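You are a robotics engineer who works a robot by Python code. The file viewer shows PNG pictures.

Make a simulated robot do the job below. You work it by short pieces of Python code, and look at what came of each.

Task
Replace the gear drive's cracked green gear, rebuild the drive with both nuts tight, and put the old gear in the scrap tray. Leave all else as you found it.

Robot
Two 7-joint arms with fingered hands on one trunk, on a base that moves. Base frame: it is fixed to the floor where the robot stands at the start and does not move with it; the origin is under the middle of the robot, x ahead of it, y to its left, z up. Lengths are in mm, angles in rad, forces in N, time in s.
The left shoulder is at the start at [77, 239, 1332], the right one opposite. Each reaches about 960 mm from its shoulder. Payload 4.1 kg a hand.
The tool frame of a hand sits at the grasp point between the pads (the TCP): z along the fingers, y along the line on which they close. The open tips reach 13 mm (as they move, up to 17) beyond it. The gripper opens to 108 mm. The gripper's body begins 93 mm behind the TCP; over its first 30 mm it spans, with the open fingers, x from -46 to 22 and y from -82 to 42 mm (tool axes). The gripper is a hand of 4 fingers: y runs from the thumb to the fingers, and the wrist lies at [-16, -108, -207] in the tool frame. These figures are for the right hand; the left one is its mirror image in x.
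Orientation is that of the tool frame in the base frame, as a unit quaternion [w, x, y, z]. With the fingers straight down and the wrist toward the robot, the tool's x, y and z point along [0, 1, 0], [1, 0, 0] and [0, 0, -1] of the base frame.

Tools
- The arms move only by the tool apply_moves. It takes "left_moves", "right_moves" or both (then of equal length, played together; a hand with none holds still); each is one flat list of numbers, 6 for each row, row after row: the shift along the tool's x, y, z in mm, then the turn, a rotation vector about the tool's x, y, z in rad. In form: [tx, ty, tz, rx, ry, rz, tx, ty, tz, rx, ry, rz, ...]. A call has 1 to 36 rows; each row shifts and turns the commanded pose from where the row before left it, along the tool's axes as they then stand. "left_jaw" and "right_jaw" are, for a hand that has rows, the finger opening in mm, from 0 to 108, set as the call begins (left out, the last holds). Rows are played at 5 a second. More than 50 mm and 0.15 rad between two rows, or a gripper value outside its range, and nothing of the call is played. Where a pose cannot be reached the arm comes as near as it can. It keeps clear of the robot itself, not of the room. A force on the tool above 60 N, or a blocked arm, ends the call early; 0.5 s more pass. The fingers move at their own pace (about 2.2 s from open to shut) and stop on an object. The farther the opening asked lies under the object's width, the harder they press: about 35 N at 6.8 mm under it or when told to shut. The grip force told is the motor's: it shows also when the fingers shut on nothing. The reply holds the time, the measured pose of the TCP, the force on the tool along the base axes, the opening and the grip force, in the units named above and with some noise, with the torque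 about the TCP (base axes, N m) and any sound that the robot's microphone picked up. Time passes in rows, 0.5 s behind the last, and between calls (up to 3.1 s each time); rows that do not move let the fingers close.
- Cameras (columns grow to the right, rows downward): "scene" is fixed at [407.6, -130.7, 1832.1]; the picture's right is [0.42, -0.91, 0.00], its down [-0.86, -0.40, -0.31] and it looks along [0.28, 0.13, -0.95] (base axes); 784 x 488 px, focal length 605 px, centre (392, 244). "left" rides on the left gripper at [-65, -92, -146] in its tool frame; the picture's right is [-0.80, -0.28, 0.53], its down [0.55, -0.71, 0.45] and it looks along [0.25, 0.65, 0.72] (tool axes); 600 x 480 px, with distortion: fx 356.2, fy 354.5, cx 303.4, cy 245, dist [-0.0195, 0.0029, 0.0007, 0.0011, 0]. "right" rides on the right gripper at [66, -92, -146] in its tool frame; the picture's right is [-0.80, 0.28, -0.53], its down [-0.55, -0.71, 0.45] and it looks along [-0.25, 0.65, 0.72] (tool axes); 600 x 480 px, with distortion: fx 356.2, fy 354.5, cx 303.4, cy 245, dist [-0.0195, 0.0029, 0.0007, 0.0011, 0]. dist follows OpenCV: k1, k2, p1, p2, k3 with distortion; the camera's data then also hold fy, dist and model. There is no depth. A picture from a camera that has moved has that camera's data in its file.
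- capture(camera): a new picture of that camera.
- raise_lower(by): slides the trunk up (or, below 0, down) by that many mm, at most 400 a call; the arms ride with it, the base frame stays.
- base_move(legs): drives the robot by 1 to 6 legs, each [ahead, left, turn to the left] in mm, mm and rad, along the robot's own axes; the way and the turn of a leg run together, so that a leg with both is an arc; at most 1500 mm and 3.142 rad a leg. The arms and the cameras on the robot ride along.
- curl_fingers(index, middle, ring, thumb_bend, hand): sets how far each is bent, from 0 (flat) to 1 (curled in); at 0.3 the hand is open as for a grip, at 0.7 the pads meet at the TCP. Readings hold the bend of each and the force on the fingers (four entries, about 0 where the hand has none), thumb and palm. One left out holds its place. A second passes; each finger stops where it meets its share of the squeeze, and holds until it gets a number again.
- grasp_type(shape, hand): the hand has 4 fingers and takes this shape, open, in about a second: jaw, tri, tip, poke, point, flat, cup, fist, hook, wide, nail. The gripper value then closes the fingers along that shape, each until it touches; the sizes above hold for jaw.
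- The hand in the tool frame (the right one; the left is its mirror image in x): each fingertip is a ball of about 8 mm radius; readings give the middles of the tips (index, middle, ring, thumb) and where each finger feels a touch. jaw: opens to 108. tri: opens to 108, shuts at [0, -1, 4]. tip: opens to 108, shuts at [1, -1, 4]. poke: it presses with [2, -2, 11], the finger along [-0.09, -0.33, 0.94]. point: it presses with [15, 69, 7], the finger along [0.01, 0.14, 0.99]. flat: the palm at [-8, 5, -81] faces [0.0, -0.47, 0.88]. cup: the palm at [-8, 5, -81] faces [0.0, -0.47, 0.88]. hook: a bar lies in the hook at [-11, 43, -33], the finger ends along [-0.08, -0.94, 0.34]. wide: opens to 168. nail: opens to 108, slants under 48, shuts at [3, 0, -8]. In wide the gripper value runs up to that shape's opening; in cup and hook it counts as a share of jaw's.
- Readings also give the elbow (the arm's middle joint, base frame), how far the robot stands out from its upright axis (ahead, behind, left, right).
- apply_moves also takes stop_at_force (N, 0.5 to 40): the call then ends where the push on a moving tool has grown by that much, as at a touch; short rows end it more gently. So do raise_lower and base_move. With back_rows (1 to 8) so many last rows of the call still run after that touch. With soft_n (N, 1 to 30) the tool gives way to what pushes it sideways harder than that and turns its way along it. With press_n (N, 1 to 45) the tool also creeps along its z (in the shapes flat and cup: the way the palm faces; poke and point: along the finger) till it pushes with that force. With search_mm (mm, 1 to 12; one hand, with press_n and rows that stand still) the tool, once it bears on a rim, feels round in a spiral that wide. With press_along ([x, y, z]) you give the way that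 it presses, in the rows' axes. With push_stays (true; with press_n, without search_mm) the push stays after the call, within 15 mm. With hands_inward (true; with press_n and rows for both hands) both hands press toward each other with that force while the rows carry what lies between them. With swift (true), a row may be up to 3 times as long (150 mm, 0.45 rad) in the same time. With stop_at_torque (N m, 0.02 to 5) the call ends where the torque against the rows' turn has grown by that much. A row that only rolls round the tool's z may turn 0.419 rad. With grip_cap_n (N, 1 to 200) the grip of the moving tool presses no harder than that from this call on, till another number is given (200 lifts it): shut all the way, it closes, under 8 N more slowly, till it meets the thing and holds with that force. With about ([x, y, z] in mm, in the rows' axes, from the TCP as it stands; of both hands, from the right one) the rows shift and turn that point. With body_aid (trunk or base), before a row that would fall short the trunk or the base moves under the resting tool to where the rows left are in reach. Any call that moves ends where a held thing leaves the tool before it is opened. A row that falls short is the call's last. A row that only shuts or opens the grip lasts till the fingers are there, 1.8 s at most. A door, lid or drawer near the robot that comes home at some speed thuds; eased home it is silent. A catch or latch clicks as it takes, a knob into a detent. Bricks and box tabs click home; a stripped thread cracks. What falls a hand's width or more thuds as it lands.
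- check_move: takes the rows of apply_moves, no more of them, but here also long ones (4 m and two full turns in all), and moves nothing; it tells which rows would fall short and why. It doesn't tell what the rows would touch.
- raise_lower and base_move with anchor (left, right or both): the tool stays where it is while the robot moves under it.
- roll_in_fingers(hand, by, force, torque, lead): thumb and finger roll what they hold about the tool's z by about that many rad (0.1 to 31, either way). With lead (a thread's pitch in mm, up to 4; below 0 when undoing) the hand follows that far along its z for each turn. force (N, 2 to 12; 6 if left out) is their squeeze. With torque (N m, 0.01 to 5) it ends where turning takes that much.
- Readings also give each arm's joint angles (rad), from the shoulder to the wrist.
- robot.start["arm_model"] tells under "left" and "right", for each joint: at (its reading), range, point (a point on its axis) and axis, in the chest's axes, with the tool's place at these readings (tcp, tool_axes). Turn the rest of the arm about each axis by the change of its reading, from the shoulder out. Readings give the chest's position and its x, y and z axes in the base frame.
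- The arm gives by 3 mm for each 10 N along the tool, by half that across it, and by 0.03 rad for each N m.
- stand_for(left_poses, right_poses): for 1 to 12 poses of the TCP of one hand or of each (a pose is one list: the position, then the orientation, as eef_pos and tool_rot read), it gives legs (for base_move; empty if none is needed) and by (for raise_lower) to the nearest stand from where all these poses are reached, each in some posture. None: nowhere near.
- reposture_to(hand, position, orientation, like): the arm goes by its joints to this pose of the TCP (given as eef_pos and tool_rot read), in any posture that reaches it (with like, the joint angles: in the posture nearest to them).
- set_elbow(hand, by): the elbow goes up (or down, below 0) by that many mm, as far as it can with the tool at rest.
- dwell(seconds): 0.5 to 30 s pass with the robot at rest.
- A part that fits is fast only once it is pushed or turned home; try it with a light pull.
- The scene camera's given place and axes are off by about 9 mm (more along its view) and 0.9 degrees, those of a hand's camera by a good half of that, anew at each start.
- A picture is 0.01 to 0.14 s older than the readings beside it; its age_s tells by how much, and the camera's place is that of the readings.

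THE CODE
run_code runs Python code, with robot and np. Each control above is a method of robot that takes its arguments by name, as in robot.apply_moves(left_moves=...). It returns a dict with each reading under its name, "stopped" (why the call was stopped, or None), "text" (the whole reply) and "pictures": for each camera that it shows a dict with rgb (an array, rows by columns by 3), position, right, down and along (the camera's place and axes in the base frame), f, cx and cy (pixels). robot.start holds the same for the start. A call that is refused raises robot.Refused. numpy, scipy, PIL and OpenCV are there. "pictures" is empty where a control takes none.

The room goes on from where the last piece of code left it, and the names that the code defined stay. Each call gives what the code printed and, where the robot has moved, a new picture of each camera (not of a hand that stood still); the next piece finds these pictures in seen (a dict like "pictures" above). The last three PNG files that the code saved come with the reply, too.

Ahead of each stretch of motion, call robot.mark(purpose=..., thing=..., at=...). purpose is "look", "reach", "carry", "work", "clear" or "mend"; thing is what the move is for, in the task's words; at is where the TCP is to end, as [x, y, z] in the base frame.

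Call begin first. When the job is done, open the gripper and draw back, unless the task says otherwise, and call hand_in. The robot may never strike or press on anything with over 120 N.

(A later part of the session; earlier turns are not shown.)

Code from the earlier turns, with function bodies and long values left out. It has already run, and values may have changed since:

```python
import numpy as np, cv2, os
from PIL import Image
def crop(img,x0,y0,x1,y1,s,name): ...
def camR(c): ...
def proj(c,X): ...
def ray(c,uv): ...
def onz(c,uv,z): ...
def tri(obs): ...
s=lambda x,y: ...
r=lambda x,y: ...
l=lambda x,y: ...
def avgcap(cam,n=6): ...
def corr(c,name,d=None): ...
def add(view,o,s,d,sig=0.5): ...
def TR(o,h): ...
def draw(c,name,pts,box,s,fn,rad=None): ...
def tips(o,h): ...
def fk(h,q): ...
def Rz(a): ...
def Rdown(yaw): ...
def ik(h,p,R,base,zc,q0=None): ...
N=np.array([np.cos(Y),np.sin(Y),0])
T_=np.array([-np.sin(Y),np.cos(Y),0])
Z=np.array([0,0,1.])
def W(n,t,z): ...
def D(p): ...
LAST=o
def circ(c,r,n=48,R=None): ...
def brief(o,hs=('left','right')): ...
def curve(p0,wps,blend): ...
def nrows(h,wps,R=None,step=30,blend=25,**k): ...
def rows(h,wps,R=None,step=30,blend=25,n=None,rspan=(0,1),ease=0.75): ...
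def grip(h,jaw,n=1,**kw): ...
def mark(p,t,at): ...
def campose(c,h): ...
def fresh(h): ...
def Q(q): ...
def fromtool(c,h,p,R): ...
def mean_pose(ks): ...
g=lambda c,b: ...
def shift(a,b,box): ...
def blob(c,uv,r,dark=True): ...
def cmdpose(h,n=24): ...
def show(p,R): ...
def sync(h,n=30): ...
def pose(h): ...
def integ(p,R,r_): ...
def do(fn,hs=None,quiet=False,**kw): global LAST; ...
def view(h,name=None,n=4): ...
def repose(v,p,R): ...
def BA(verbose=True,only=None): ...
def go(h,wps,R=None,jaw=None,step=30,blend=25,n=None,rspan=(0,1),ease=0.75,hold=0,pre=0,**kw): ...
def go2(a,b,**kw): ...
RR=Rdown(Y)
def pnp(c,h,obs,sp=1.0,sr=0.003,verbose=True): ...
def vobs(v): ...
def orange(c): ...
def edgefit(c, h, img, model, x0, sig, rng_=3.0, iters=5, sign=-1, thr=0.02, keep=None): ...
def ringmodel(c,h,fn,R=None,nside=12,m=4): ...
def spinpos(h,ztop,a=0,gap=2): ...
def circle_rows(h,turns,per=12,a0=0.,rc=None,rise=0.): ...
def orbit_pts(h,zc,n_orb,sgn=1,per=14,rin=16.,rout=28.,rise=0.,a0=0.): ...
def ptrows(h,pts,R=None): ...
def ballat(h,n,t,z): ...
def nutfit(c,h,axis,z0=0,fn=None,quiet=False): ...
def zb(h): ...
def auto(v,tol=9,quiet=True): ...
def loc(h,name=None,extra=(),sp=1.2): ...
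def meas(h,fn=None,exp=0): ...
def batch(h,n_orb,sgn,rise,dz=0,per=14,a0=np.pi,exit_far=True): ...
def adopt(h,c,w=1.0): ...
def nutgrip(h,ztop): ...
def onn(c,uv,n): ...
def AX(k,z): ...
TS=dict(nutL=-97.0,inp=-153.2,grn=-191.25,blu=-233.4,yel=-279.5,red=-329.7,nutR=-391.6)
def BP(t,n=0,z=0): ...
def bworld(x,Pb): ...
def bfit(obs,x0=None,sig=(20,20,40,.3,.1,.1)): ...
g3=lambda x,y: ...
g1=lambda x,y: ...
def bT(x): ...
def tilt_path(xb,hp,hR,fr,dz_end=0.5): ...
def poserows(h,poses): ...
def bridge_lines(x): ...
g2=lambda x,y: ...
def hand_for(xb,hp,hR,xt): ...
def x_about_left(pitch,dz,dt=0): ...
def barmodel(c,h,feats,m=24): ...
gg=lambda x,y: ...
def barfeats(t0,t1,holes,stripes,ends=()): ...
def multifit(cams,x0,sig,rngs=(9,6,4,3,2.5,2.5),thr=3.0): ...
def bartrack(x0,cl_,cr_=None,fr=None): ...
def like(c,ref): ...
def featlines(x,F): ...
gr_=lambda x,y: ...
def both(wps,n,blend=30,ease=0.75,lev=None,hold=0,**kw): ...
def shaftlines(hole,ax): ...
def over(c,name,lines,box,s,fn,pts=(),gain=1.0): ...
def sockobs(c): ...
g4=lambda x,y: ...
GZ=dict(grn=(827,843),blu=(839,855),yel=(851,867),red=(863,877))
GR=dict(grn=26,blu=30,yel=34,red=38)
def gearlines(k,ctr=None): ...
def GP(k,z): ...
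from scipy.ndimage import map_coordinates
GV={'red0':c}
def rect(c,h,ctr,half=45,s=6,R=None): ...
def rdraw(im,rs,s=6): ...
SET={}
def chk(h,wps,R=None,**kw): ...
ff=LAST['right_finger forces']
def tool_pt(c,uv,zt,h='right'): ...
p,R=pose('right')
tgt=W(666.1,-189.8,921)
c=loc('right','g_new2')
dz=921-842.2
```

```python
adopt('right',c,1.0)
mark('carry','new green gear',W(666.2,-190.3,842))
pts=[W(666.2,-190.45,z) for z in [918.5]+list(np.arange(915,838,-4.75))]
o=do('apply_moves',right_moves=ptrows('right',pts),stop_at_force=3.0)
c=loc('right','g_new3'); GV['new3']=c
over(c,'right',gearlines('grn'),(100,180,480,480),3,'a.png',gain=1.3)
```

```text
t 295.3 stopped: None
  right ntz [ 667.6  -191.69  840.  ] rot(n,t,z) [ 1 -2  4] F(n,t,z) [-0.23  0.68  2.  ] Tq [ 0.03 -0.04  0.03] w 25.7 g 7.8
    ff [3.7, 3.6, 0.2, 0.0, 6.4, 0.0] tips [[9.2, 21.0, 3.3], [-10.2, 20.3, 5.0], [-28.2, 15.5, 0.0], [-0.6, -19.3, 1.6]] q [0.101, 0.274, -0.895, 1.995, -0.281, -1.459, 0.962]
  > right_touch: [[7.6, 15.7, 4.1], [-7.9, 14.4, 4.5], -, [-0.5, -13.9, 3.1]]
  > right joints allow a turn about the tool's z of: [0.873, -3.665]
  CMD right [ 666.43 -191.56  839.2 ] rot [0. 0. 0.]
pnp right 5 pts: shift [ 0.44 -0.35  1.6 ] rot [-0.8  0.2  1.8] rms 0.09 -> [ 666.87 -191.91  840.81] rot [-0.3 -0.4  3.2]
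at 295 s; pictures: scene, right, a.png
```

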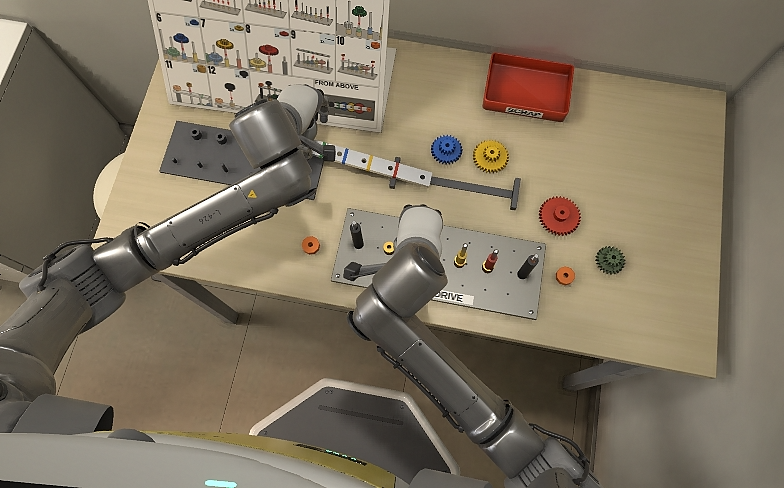

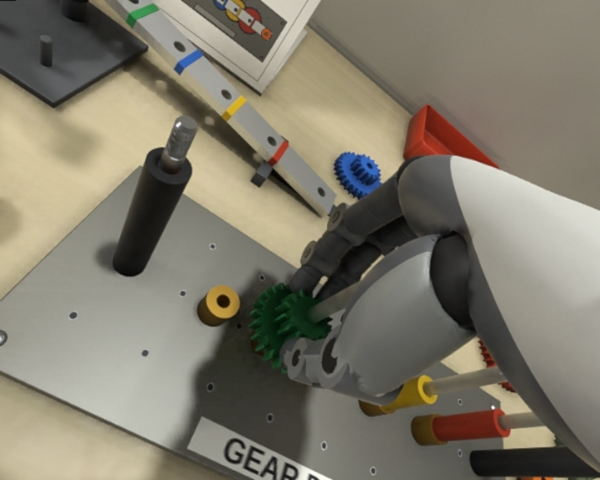

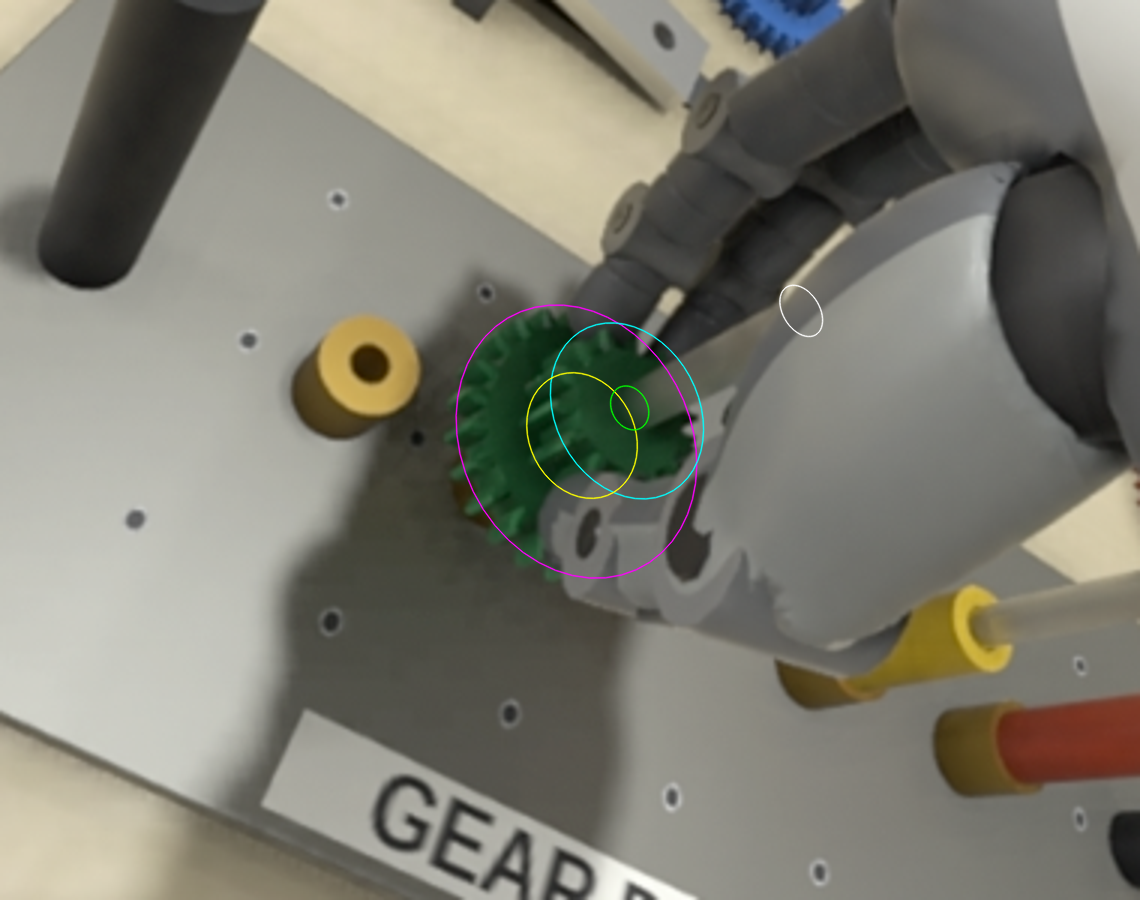

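```python
p,R=pose('right')
tgt=SET['blu'][0]+1.3*Z
mark('reach','blue gear',tgt)
o=go('right',[p+np.array([0,0,90.]),W(760,-203,915),tgt+45*Z,tgt],R=RR,jaw=50,step=32,blend=22,pre=2)
c=view('right'); GV['blu4']=c
Image.fromarray(np.hstack([cv2.resize(GV[k]['rgb'][265:400,225:360],None,fx=4,fy=4,interpolation=cv2.INTER_CUBIC) for k in('blu3','blu4')])).save('b.png')
```

```text
t 300.4 stopped: None
  right ntz [ 886.36 -220.12  806.1 ] rot(n,t,z) [3 2 4] F(n,t,z) [ 0.68 -0.18 -0.3 ] Tq [0.02 0.01 0.01] w 50.5 g 0.1
    ff [0.1, 0.1, 0.1, 0.0, 0.0, 0.0] tips [[8.6, 31.2, 4.1], [-10.0, 32.4, 4.5], [-28.6, 32.6, -0.5], [-3.1, -32.6, 2.9]] q [0.49, 0.208, -0.686, 1.342, 0.002, -1.114, 0.843]
  > right joints allow a turn about the tool's z of: [1.571, -1.92]
  CMD right [ 885.26 -220.2   804.51] rot [0. 0. 0.]
at 300 s; pictures: scene, right, b.png
```

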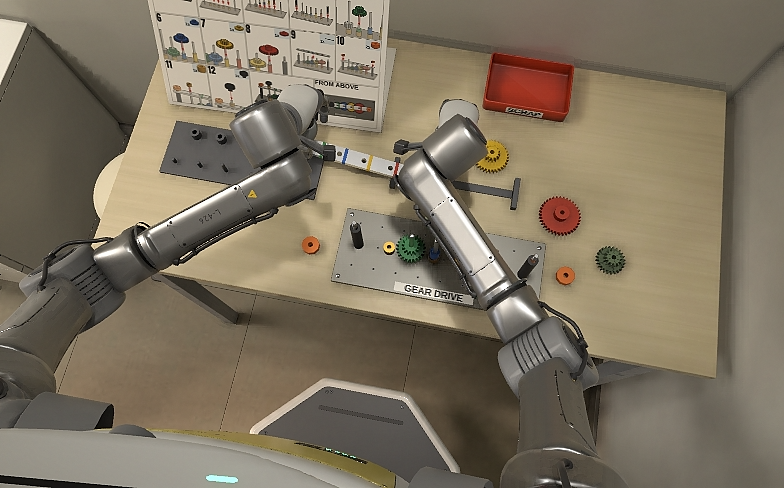

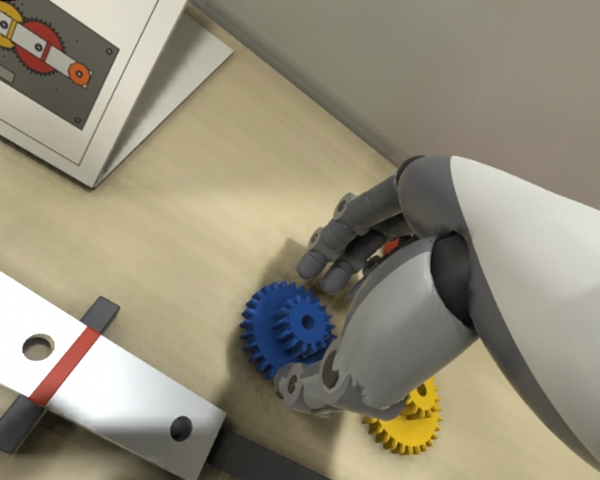

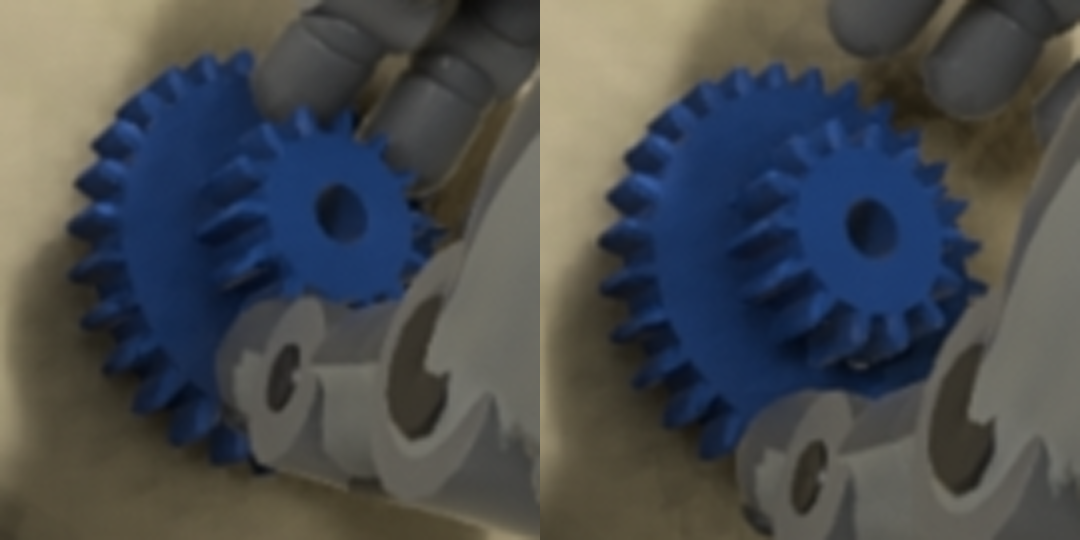

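```python
NT={'grn':24,'blu':28,'yel':32,'red':36}
def ring(c,h,ctr,r,angs):
    X=ctr+r*(np.cos(angs)[:,None]*N+np.sin(angs)[:,None]*T_)
    u=proj(corr(c,h),X); g=c['rgb'].astype(float).max(2)
    return map_coordinates(g,[u[:,1]-.5,u[:,0]-.5],order=3,mode='nearest')
def phase(c,ctr,r,nt,h='right',arc=None,half=55,ref=0):
    d=D(c['position']-ctr); az=np.arctan2(d[1],d[0])
    a=np.radians(np.linspace(*arc,240)) if arc else az+np.radians(np.linspace(-half,half,240))
    v=np.mean([ring(c,h,ctr,r+dr,a) for dr in(-.4,0,.4)],0); v=np.log(v+5); v=v-np.polyval(np.polyfit(a-a.mean(),v,2),a-a.mean())
    w=np.hanning(len(a))**0.5; F=lambda n:(v*w*np.exp(1j*n*(a-np.radians(ref)))).sum()/w.sum()*2
    ns=np.arange(8,45,0.25); best=ns[np.argmax([abs(F(n)) for n in ns])]
    return round(np.angle(F(nt))/2/np.pi%1,3),round(abs(F(nt)),2),best
for v in['red0','red2','yel0','yel2','blu0','blu2']:
    c_=GV[v]; print(v)
    for k in['grn','blu','yel','red']:
        if (k=='red' and v!='red0') or (k=='yel' and v in('yel2','blu0','blu2')) or (k=='blu' and v=='blu2'): continue
        print('  ',k,'wheel',phase(c_,AX(k,GZ[k][0]),GR[k]-3.3,NT[k],ref=90,arc=(100,170) if v[:3]==k else None),'pinion',phase(c_,AX(k,GZ[k][1]-0.5),12.7,14,ref=-90,half=70) if k!='red' else '')
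```

```text
red0
   grn wheel (np.float64(0.267), np.float64(0.51), np.float64(23.75)) pinion (np.float64(0.932), np.float64(0.52), np.float64(15.0))
   blu wheel (np.float64(0.73), np.float64(0.51), np.float64(27.75)) pinion (np.float64(0.136), np.float64(0.47), np.float64(15.0))
   yel wheel (np.float64(0.498), np.float64(0.54), np.float64(31.5)) pinion (np.float64(0.997), np.float64(0.44), np.float64(14.5))
   red wheel (np.float64(0.416), np.float64(0.42), np.float64(36.25)) pinion 
red2
   grn wheel (np.float64(0.237), np.float64(0.52), np.float64(24.0)) pinion (np.float64(0.909), np.float64(0.58), np.float64(14.75))
   blu wheel (np.float64(0.739), np.float64(0.46), np.float64(27.75)) pinion (np.float64(0.15), np.float64(0.53), np.float64(14.5))
   yel wheel (np.float64(0.512), np.float64(0.5), np.float64(31.5)) pinion (np.float64(0.019), np.float64(0.48), np.float64(14.25))
yel0
   grn wheel (np.float64(0.217), np.float64(0.67), np.float64(24.0)) pinion (np.float64(0.868), np.float64(0.58), np.float64(14.75))
   blu wheel (np.float64(0.704), np.float64(0.55), np.float64(27.75)) pinion (np.float64(0.101), np.float64(0.37), np.float64(15.0))
   yel wheel (np.float64(0.385), np.float64(0.39), np.float64(32.75)) pinion (np.float64(0.816), np.float64(0.15), np.float64(14.5))
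yel2
   grn wheel (np.float64(0.23), np.float64(0.6), np.float64(23.5)) pinion (np.float64(0.87), np.float64(0.74), np.float64(14.25))
   blu wheel (np.float64(0.571), np.float64(0.51), np.float64(28.0)) pinion (np.float64(0.045), np.float64(0.35), np.float64(14.75))
blu0
   grn wheel (np.float64(0.172), np.float64(0.65), np.float64(23.5)) pinion (np.float64(0.812), np.float64(0.61), np.float64(14.5))
   blu wheel (np.float64(0.465), np.float64(0.24), np.float64(29.25)) pinion (np.float64(0.917), np.float64(0.11), np.float64(15.5))
blu2
   grn wheel (np.float64(0.113), np.float64(0.59), np.float64(23.5)) pinion (np.float64(0.758), np.float64(0.6), np.float64(14.25))
at 300 s; pictures: none, as the robot has not moved
```

```python
def bore(c,guess=(310,318),r=5):
    # ellipse edge fit of the bore in the held gear's top
    g=c['rgb'].astype(float).max(2); x0,y0=guess
    sub=cv2.resize(g[y0-14:y0+14,x0-14:x0+14],None,fx=8,fy=8,interpolation=cv2.INTER_CUBIC)
    gx=cv2.Sobel(cv2.GaussianBlur(sub,(0,0),3),cv2.CV_64F,1,0); gy=cv2.Sobel(cv2.GaussianBlur(sub,(0,0),3),cv2.CV_64F,0,1); mag=np.hypot(gx,gy)**0.5
    X0=tool_pt(c,guess,-1.0); E=proj(corr(c,'right'),c['tp']+(circ(X0,4.3)@c['tR'].T))-guess
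    best=max(((map_coordinates(mag,[(E[:,1]+dy+14)*8-.5,(E[:,0]+dx+14)*8-.5],order=1).mean(),dx,dy) for dx in np.arange(-5,5,.25) for dy in np.arange(-5,5,.25)))
    return np.array([x0+best[1],y0+best[2]])
for k in['red2','red3','yel2','yel3','blu2','blu3','blu4','grn2','new1','new2']: print(k,bore(GV[k]),tool_pt(GV[k],bore(GV[k]),-1.5))
p,R=pose('right')
o=go('right',[p-1.0*N+0.2*T_],jaw=14,n=1,hold=4,grip_cap_n=8)
c=view('right'); GV['blu5']=c; ZG=D(pose('right')[0])[2]; print(bore(c))
ff=LAST['right_finger forces']; tt=LAST['right_touch'] if 'right_touch' in LAST else None
assert min(ff[0],ff[1])>1.5 and ff[4]>3
p,R=pose('right'); tgt=W(666.4,TS['blu']+0.5,921)
mark('carry','blue gear',tgt)
o=go('right',[p+np.array([0,0,60.]),W(740,-229,940),tgt+18*Z,tgt],R=RR,step=34,blend=35)
c=loc('right','g_blu6'); GV['blu6']=c
b=bore(c); X=tool_pt(c,b,-(804.9-ZG)); ctop=c['tp']+c['tR']@X; print(b,X,D(ctop))
over(c,'right',[circ(ctop,4.3),circ(ctop,16),circ(ctop-16*Z,30)]+gearlines('grn'),(100,180,480,480),3,'a.png',gain=1.3)
print('grn pinion',phase(c,AX('grn',842.5),12.7,14,ref=-90,half=70),'blu wheel',phase(c,ctop-16*Z,30-3.3,28,ref=90,arc=(50,150)))
print('ref blu2',phase(GV['blu2'],GV['blu2']['tp']+GV['blu2']['tR']@tool_pt(GV['blu2'],bore(GV['blu2']),-1.7)-16*Z,30-3.3,28,ref=90,arc=(50,150)))
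```

```text
red2 [311.  317.5] [-0.53  0.08 -1.5 ]
red3 [310.25 317.75] [-0.16 -0.3  -1.5 ]
yel2 [311.   318.25] [-0.66 -0.32 -1.5 ]
yel3 [311.25 318.5 ] [-0.85 -0.37 -1.5 ]
blu2 [310.25 318.5 ] [-0.29 -0.7  -1.5 ]
blu3 [310.5 318.5] [-0.43 -0.62 -1.5 ]
blu4 [308.25 322.25] [ 0.15 -3.3  -1.5 ]
grn2 [310.75 317.25] [-0.35  0.13 -1.5 ]
new1 [310.75 316.75] [-0.26  0.39 -1.5 ]
new2 [310.  317.5] [ 0.03 -0.25 -1.5 ]
t 301.8 stopped: None
  right ntz [ 885.23 -221.28  805.2 ] rot(n,t,z) [2 1 4] F(n,t,z) [0.28 1.06 0.6 ] Tq [-0.   -0.05 -0.01] w 27.6 g 8.1
    ff [4.1, 2.8, 0.0, 0.0, 6.5, 0.1] tips [[8.2, 20.4, 4.7], [-10.1, 20.5, 4.3], [-28.3, 14.9, -0.5], [-0.7, -20.2, 1.8]] q [0.487, 0.208, -0.686, 1.344, 0.0, -1.114, 0.845]
  > left_mean force: [-0.05, -0.04, 0.15]
  > right_mean force: [0.09, -0.01, 0.05]
  > right_touch: [[6.1, 15.4, 4.2], [-7.3, 16.2, 3.7], -, [-0.3, -13.7, 1.5]]
  > right joints allow a turn about the tool's z of: [1.571, -1.92]
  CMD right [ 884.26 -220.    804.51] rot [0. 0. 0.]
[310.25 317.5 ]
t 304.9 stopped: None
  right ntz [ 666.92 -232.45  921.8 ] rot(n,t,z) [0 0 4] F(n,t,z) [ 0.54  0.89 -0.4 ] Tq [-0.04  0.01  0.03] w 24.3 g 8.1
    ff [3.9, 2.6, 0.1, 0.0, 6.3, 0.1] tips [[8.6, 19.5, 4.1], [-8.8, 20.1, 3.6], [-28.3, 14.9, -0.5], [-0.9, -20.2, 2.8]] q [0.14, 0.321, -0.798, 2.238, -0.178, -1.676, 0.857]
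  > right_touch: [[7.0, 15.2, 3.8], [-6.7, 15.3, 4.4], -, [-1.0, -13.6, 3.0]]
  > right joints allow a turn about the tool's z of: [0.873, -5.585]
  CMD right [ 666.4 -232.9  921. ] rot [0. 0. 0.]
pnp right 6 pts: shift [ 0.15 -0.47  1.22] rot [-0.2  0.1  2.3] rms 0.13 -> [ 666.55 -233.37  922.22] rot [-0.6 -0.1  3. ]
[309.25 318.25] [-0.21 -0.19 -0.39] [ 666.37 -233.58  922.61]
grn pinion (np.float64(0.029), np.float64(0.64), np.float64(14.0)) blu wheel (np.float64(0.447), np.float64(0.3), np.float64(28.25))
ref blu2 (np.float64(0.49), np.float64(0.27), np.float64(28.75))
at 305 s; pictures: scene, right, a.png
```

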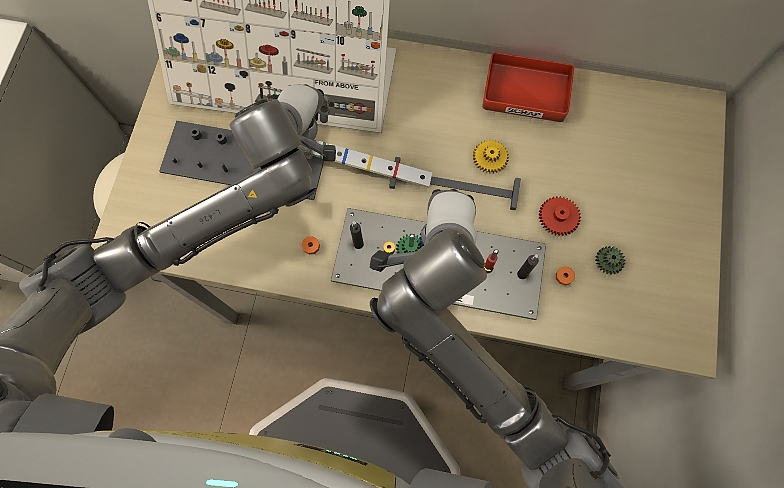

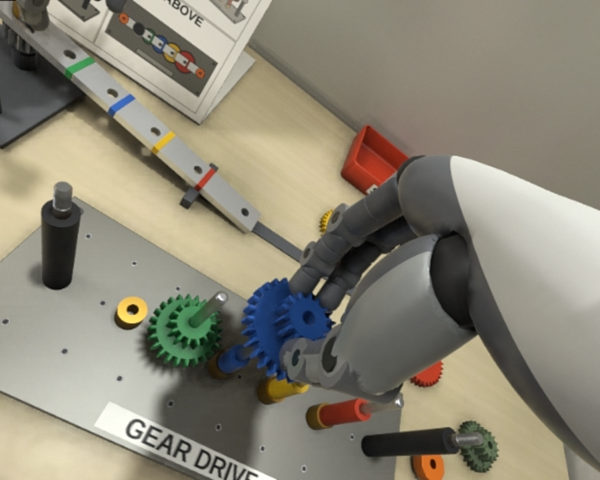

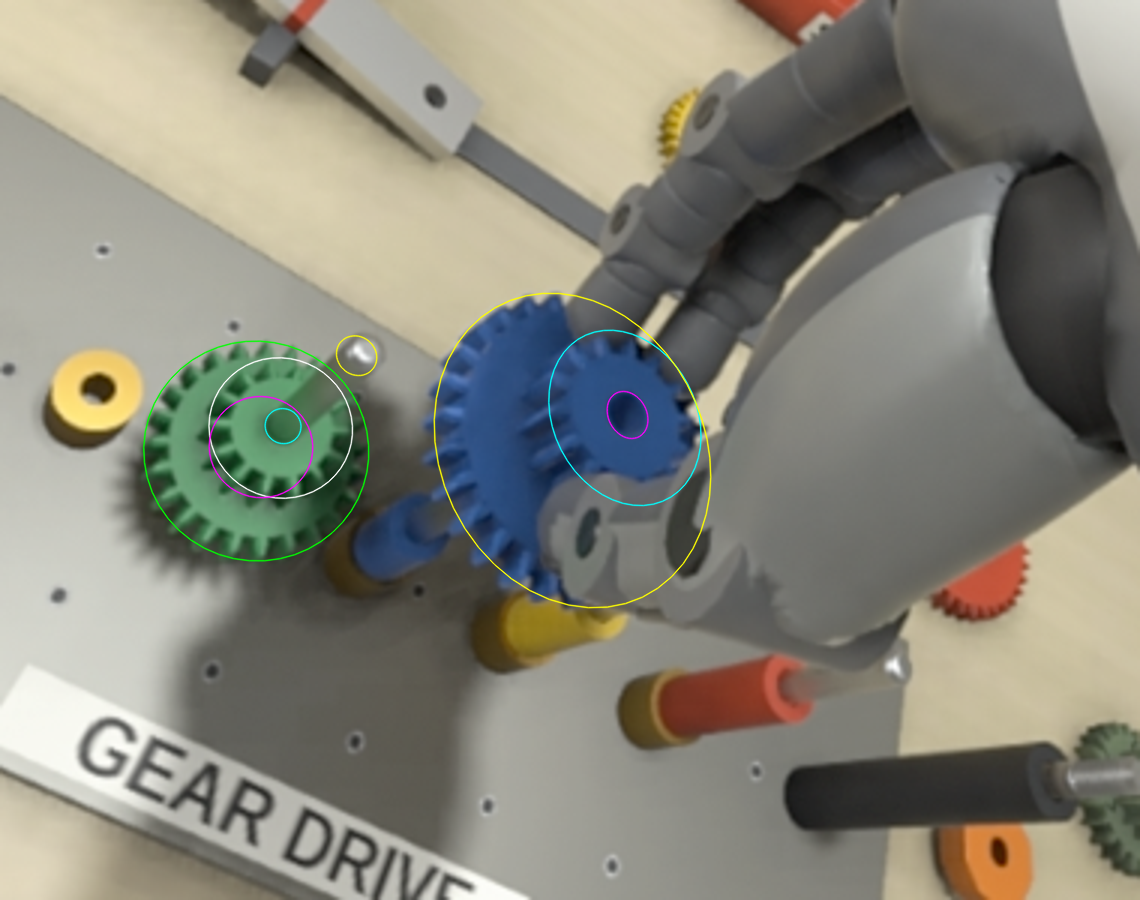

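```python
adopt('right',c,1.0)
mark('carry','blue gear',W(666.7,-233.1,853))
pts=[W(666.7,-233.1,z) for z in np.linspace(918,851.6,15)]
o=do('apply_moves',right_moves=ptrows('right',pts),stop_at_force=3.0)
c=loc('right','g_blu7'); GV['blu7']=c
over(c,'right',gearlines('blu')+gearlines('grn'),(100,180,480,480),3,'a.png',gain=1.3)
```

```text
t 308.7 stopped: stopped in row 15 (right hand): the force on the tool changed by as much as was asked; the commanded pose now lies on the row's line, as far along as the tool got
  right ntz [ 666.91 -233.28  854.  ] rot(n,t,z) [2 1 4] F(n,t,z) [1.02 0.35 0.4 ] Tq [-0.02 -0.01  0.  ] w 25.3 g 8.0
    ff [3.8, 2.6, 0.1, 0.1, 6.1, 0.0] tips [[9.0, 19.3, 3.8], [-8.8, 20.1, 3.6], [-28.3, 14.9, -0.5], [-0.6, -21.4, 3.1]] q [0.072, 0.342, -0.829, 2.082, -0.227, -1.463, 0.909]
  > right_touch: [[7.0, 15.4, 3.8], [-7.2, 15.6, 4.9], -, [-1.5, -15.4, 3.6]]
  > right joints allow a turn about the tool's z of: [1.047, -5.585]
  > stopped in row 15 (right hand): the force on the tool changed by as much as was asked; the commanded pose now lies on the row's line, as far along as the tool got
  CMD right [ 667.21 -232.18  853.02] rot [0. 0. 0.]
pnp right 6 pts: shift [-0.06 -0.33  0.8 ] rot [0.6 0.2 2.3] rms 0.12 -> [ 667.16 -232.51  853.82] rot [1.2 0.7 3.6]
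at 309 s; pictures: scene, right, a.png
```

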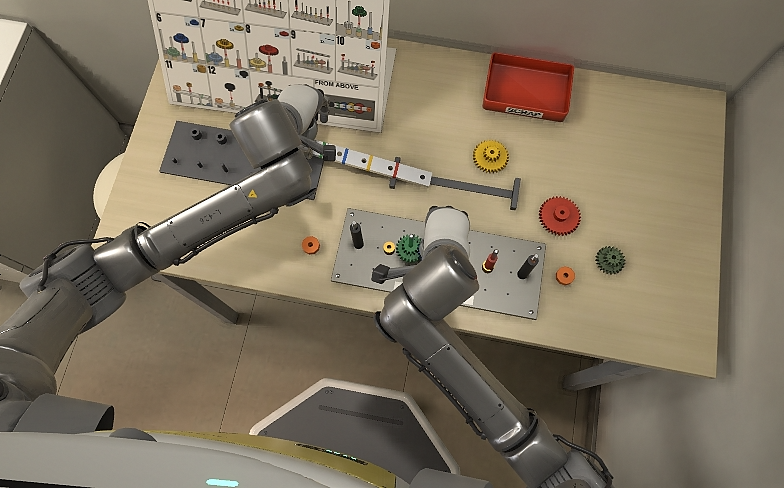

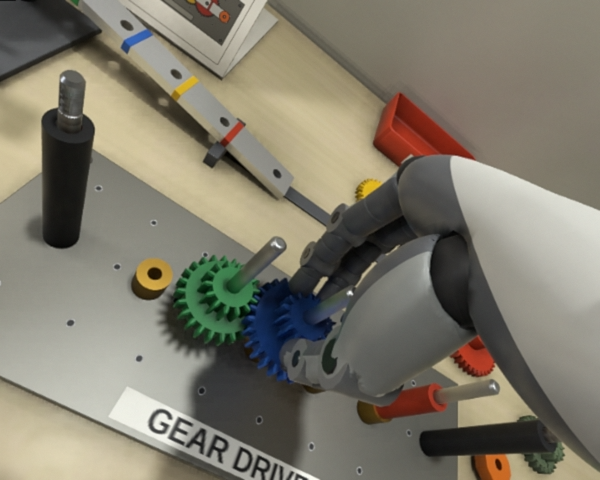

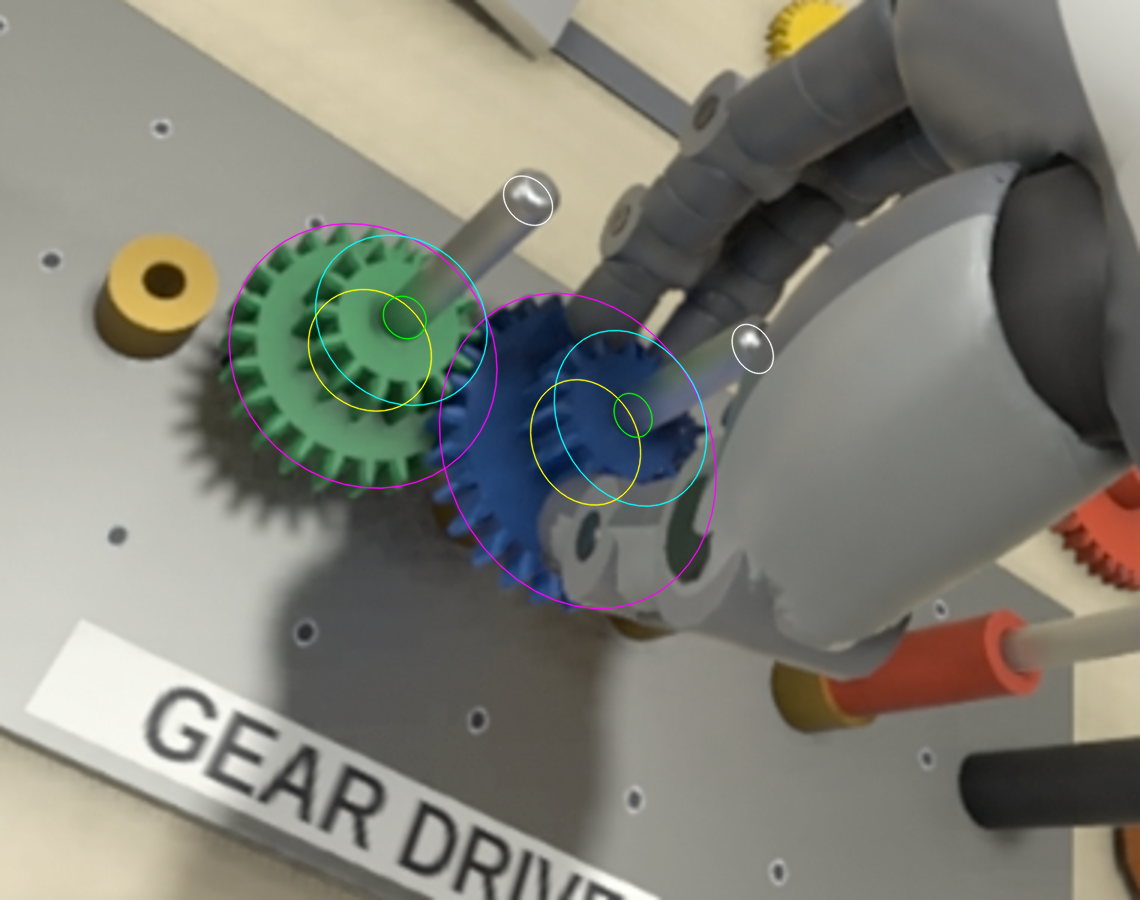

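```python
def fetch(k,name,wps,jaw_open=50,jaw=14,dn=-1.0):
    tgt=SET[k][0]+1.2*Z+dn*N
    mark('reach',name,tgt)
    go('right',wps+[tgt+45*Z,tgt],R=RR,jaw=jaw_open,step=32,blend=22,pre=2)
    c=view('right'); GV[k+'4']=c; b=bore(c); X=tool_pt(c,b,-0.5); print('before',b,X)
    assert np.hypot(*X[:2])<3.5
    o=grip('right',jaw,n=5,grip_cap_n=8)
    c=view('right'); GV[k+'5']=c; print('held',bore(c))
    ff=LAST['right_finger forces']; assert min(ff[0],ff[1])>1.2 and ff[4]>3
    return D(pose('right')[0])[2]
p,R=pose('right')
ZG=fetch('yel','yellow gear',[p+np.array([0,0,76.]),W(760,-262,915)])
p,R=pose('right'); tgt=W(666.7,TS['yel']+0.6,920)
mark('carry','yellow gear',tgt)
o=go('right',[p+np.array([0,0,60.]),W(745,-286,940),tgt+18*Z,tgt],R=RR,step=34,blend=35)
c=loc('right','g_yel6'); GV['yel6']=c
b=bore(c); X=tool_pt(c,b,-(804.9-ZG)); ctop=c['tp']+c['tR']@X; print(b,X,D(ctop))
over(c,'right',[circ(ctop,4.3),circ(ctop,16),circ(ctop-16*Z,34)]+gearlines('blu'),(100,180,480,480),3,'a.png',gain=1.3)
print('blu pinion',phase(c,AX('blu',854.5),12.7,14,ref=-90,half=70),'yel wheel',phase(c,ctop-16*Z,34-3.3,32,ref=90,arc=(50,150)))
c2=GV['yel2']; print('ref yel2',phase(c2,c2['tp']+c2['tR']@tool_pt(c2,bore(c2),-1.8)-16*Z,34-3.3,32,ref=90,arc=(50,150)))
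```

```text
t 314.0 stopped: None
  right ntz [ 885.1  -304.78  804.4 ] rot(n,t,z) [2 1 4] F(n,t,z) [-0.4   0.83  0.5 ] Tq [-0.02  0.03 -0.03] w 49.2 g 0.1
    ff [0.1, 0.0, 0.0, 0.0, 0.1, 0.0] tips [[9.3, 32.4, 4.1], [-8.3, 32.5, 3.4], [-27.7, 32.9, -0.8], [-3.4, -33.7, 3.1]] q [0.429, 0.333, -0.607, 1.428, 0.098, -1.079, 0.74]
  > right joints allow a turn about the tool's z of: [1.92, -1.92]
  CMD right [ 884.51 -304.37  804.26] rot [0. 0. 0.]
before [309.5  317.25] [-0.12  0.36 -0.5 ]
t 316.1 stopped: None
  right ntz [ 885.1  -304.78  804.3 ] rot(n,t,z) [2 1 4] F(n,t,z) [ 0.14 -0.24  0.3 ] Tq [0.03 0.02 0.01] w 26.0 g 8.5
    ff [4.1, 2.3, 0.0, 0.1, 6.1, 0.0] tips [[8.5, 19.5, 3.6], [-8.4, 20.8, 4.3], [-28.3, 15.0, 0.2], [-0.9, -20.6, 2.2]] q [0.429, 0.333, -0.607, 1.428, 0.096, -1.077, 0.74]
  > left_mean force: [-0.2, -0.05, 0.02]
  > right_mean force: [-0.06, 0.04, -0.07]
  > right_touch: [[6.7, 15.3, 4.3], [-6.3, 16.1, 4.2], -, [-0.7, -14.4, 3.0]]
  > right joints allow a turn about the tool's z of: [1.92, -1.92]
  CMD right [ 884.51 -304.37  804.26] rot [0. 0. 0.]
held [310.25 317.25]
t 319.2 stopped: None
  right ntz [ 667.49 -279.85  920.3 ] rot(n,t,z) [2 1 4] F(n,t,z) [0.15 0.17 0.  ] Tq [-0.03  0.01 -0.01] w 25.8 g 8.1
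    ff [4.4, 2.5, 0.1, 0.1, 6.7, 0.1] tips [[8.5, 19.5, 3.6], [-9.7, 18.9, 3.8], [-28.3, 15.0, 0.2], [-0.9, -20.6, 2.2]] q [0.093, 0.41, -0.714, 2.288, -0.105, -1.623, 0.822]
  > right_touch: [[7.0, 15.2, 3.9], [-6.8, 15.3, 4.1], -, [-0.3, -13.4, 3.1]]
  > right joints allow a turn about the tool's z of: [1.047, -5.585]
  CMD right [ 666.7 -278.9  920. ] rot [0. 0. 0.]
pnp right 6 pts: shift [ 0.4  -0.27  0.7 ] rot [-0.1 -0.2  2.8] rms 0.13 -> [ 667.1  -279.17  920.7 ] rot [-0.3 -0.6  3. ]
[310.  317.5] [-0.37  0.29 -0.64] [ 667.4  -279.54  921.35]
blu pinion (np.float64(0.989), np.float64(0.46), np.float64(14.5)) yel wheel (np.float64(0.477), np.float64(0.4), np.float64(31.75))
ref yel2 (np.float64(0.354), np.float64(0.4), np.float64(31.75))
at 319 s; pictures: scene, right, a.png
```

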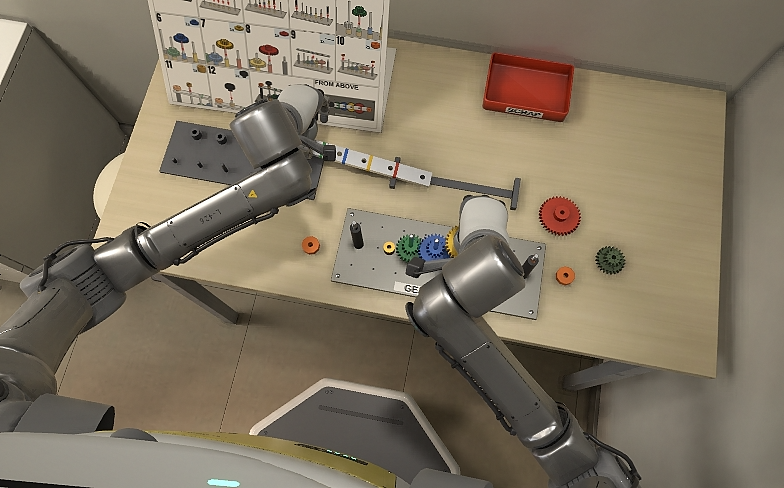

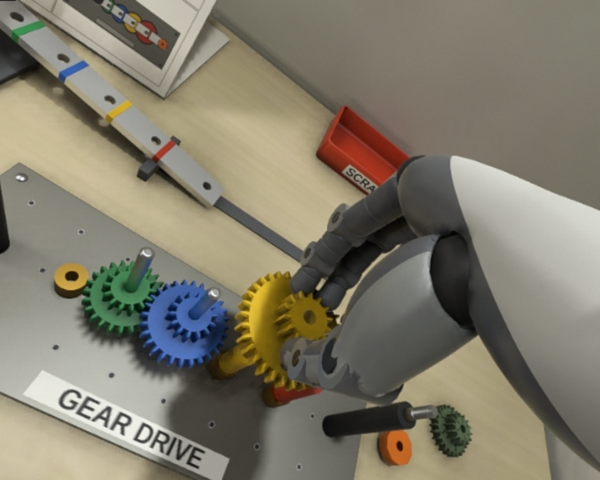

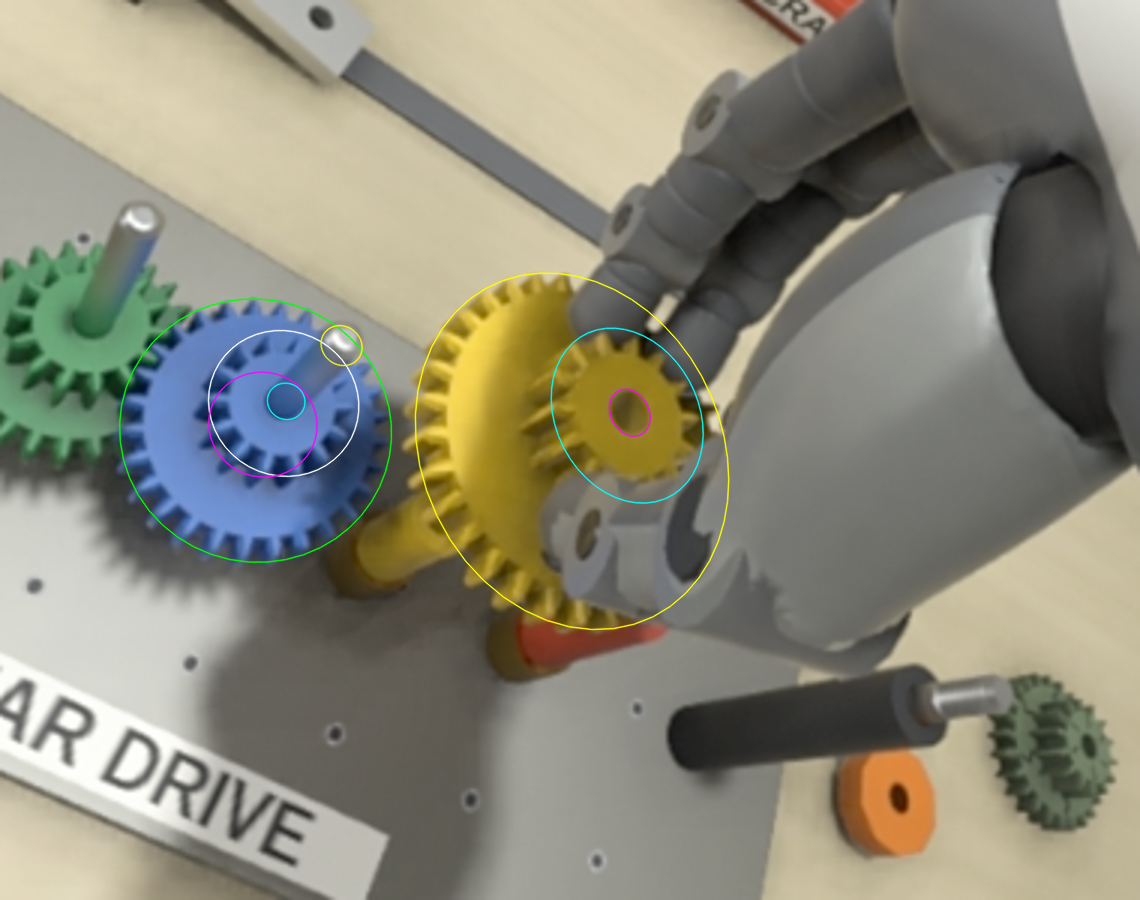

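```python
adopt('right',c,1.0)
mark('carry','yellow gear',W(666.9,-279.2,865))
pts=[W(666.9,-279.2,z) for z in np.linspace(916.5,863.4,12)]
o=do('apply_moves',right_moves=ptrows('right',pts),stop_at_force=3.0)
c=loc('right','g_yel7'); GV['yel7']=c
over(c,'right',gearlines('yel')+gearlines('blu'),(100,180,480,480),3,'b.png',gain=1.3)
assert D(c['tp'])[2]<867.2
p,R=pose('right')
ZG=fetch('red','red gear',[p+np.array([0,0,64.]),W(745,-350,922),W(790,-440,880)],jaw_open=46,jaw=10,dn=-0.6)
p,R=pose('right'); tgt=W(666.7,TS['red']+0.5,920)
mark('carry','red gear',tgt)
o=go('right',[p+np.array([0,0,70.]),W(760,-375,942),tgt+20*Z,tgt],R=RR,step=34,blend=30)
c=loc('right','g_red6'); GV['red6']=c
c2=GV['red2']; zt2=-(804.9-803.6)
b=bore(c); X=tool_pt(c,b,-(804.9-ZG)); ctop=c['tp']+c['tR']@X; print(b,X,D(ctop))
over(c,'right',[circ(ctop,4.3),circ(ctop,13),circ(ctop-15*Z,38)]+gearlines('yel'),(100,180,480,480),3,'a.png',gain=1.3)
print('yel pinion',phase(c,AX('yel',866.5),12.7,14,ref=-90,half=70),'red wheel',phase(c,ctop-15*Z,38-3.3,36,ref=90,arc=(50,150)))
print('ref red2',phase(c2,c2['tp']+c2['tR']@tool_pt(c2,bore(c2),zt2)-15*Z,38-3.3,36,ref=90,arc=(50,150)))
```

```text
t 322.5 stopped: stopped in row 12 (right hand): the force on the tool changed by as much as was asked; the commanded pose now lies on the row's line, as far along as the tool got
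  right ntz [ 666.19 -278.89  866.5 ] rot(n,t,z) [2 1 4] F(n,t,z) [-0.   -0.41  1.1 ] Tq [0.01 0.05 0.02] w 25.1 g 8.1
    ff [4.7, 2.7, 0.0, 0.1, 7.0, 0.0] tips [[8.7, 19.6, 3.8], [-9.7, 18.9, 3.8], [-28.3, 15.0, 0.2], [-0.9, -20.6, 2.2]] q [0.031, 0.419, -0.745, 2.161, -0.155, -1.447, 0.855]
  > right_touch: [[7.6, 14.9, 5.5], [-7.6, 15.3, 5.0], -, [-1.7, -14.5, 2.4]]
  > right joints allow a turn about the tool's z of: [1.222, -5.585]
  > stopped in row 12 (right hand): the force on the tool changed by as much as was asked; the commanded pose now lies on the row's line, as far along as the tool got
  CMD right [ 666.75 -278.31  864.19] rot [0. 0. 0.]
pnp right 5 pts: shift [-0.39 -0.53  0.98] rot [-0.6  0.4  1.9] rms 0.16 -> [ 666.36 -278.83  865.17] rot [-0.5 -0.   2.4]
t 328.1 stopped: None
  right ntz [ 790.03 -445.44  807.1 ] rot(n,t,z) [2 1 4] F(n,t,z) [-0.1   0.03  0.1 ] Tq [ 0.01 -0.    0.01] w 45.6 g 0.0
    ff [0.0, 0.0, 0.0, 0.0, 0.1, 0.1] tips [[9.0, 30.3, 4.1], [-8.7, 30.4, 3.9], [-27.5, 32.5, 0.9], [-3.0, -30.7, 3.4]] q [0.133, 0.565, -0.443, 1.749, 0.22, -1.049, 0.6]
  > right joints allow a turn about the tool's z of: [3.142, -3.84]
  CMD right [ 789.41 -444.99  805.05] rot [0. 0. 0.]
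before [306.25 317.25] [ 1.69 -0.7  -0.5 ]
t 330.4 stopped: None
  right ntz [ 789.69 -445.14  807.  ] rot(n,t,z) [2 1 4] F(n,t,z) [-0.07  0.12 -0.2 ] Tq [ 0.02 -0.04  0.01] w 17.7 g 8.2
    ff [4.8, 2.1, 0.1, 0.1, 6.9, 0.0] tips [[9.1, 16.2, 5.0], [-10.1, 15.6, 4.1], [-27.8, 10.1, 0.8], [-1.3, -18.7, 2.7]] q [0.133, 0.565, -0.443, 1.751, 0.218, -1.047, 0.6]
  > left_mean force: [0.02, 0.02, 0.03]
  > right_mean force: [0.16, 0.27, 0.12]
  > right_touch: [[6.9, 10.1, 4.5], [-8.3, 9.6, 4.2], -, [-0.2, -13.1, 2.6]]
  > right joints allow a turn about the tool's z of: [3.142, -3.84]
  CMD right [ 789.41 -444.99  805.05] rot [0. 0. 0.]
held [306.75 319.75]
t 333.3 stopped: None
  right ntz [ 667.07 -328.65  921.  ] rot(n,t,z) [0 3 1] F(n,t,z) [ 0.26 -0.17 -1.4 ] Tq [0.01 0.02 0.03] w 18.1 g 8.0
    ff [4.5, 2.2, 0.0, 0.0, 6.5, 0.0] tips [[9.1, 16.2, 5.0], [-10.1, 15.6, 4.1], [-27.8, 10.1, 0.8], [-1.3, -18.7, 2.7]] q [0.038, 0.508, -0.616, 2.327, -0.012, -1.562, 0.791]
  > right_touch: [[7.1, 11.4, 3.7], [-8.1, 10.3, 4.6], -, [0.9, -12.9, 2.7]]
  > right joints allow a turn about the tool's z of: [1.222, -5.411]
  CMD right [ 666.7 -329.2  920. ] rot [0. 0. 0.]
pnp right 5 pts: shift [-0.86 -0.42  0.64] rot [-0.2  0.8  1.2] rms 0.13 -> [ 665.84 -329.62  920.64] rot [-0.8  2.1  1.1]
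[306.25 319.5 ] [ 0.99 -1.49  0.15] [ 664.35 -328.63  920.5 ]
yel pinion (np.float64(0.101), np.float64(0.29), np.float64(15.0)) red wheel (np.float64(0.335), np.float64(0.36), np.float64(36.5))
ref red2 (np.float64(0.376), np.float64(0.36), np.float64(36.25))
at 333 s; pictures: scene, right, b.png, a.png
```

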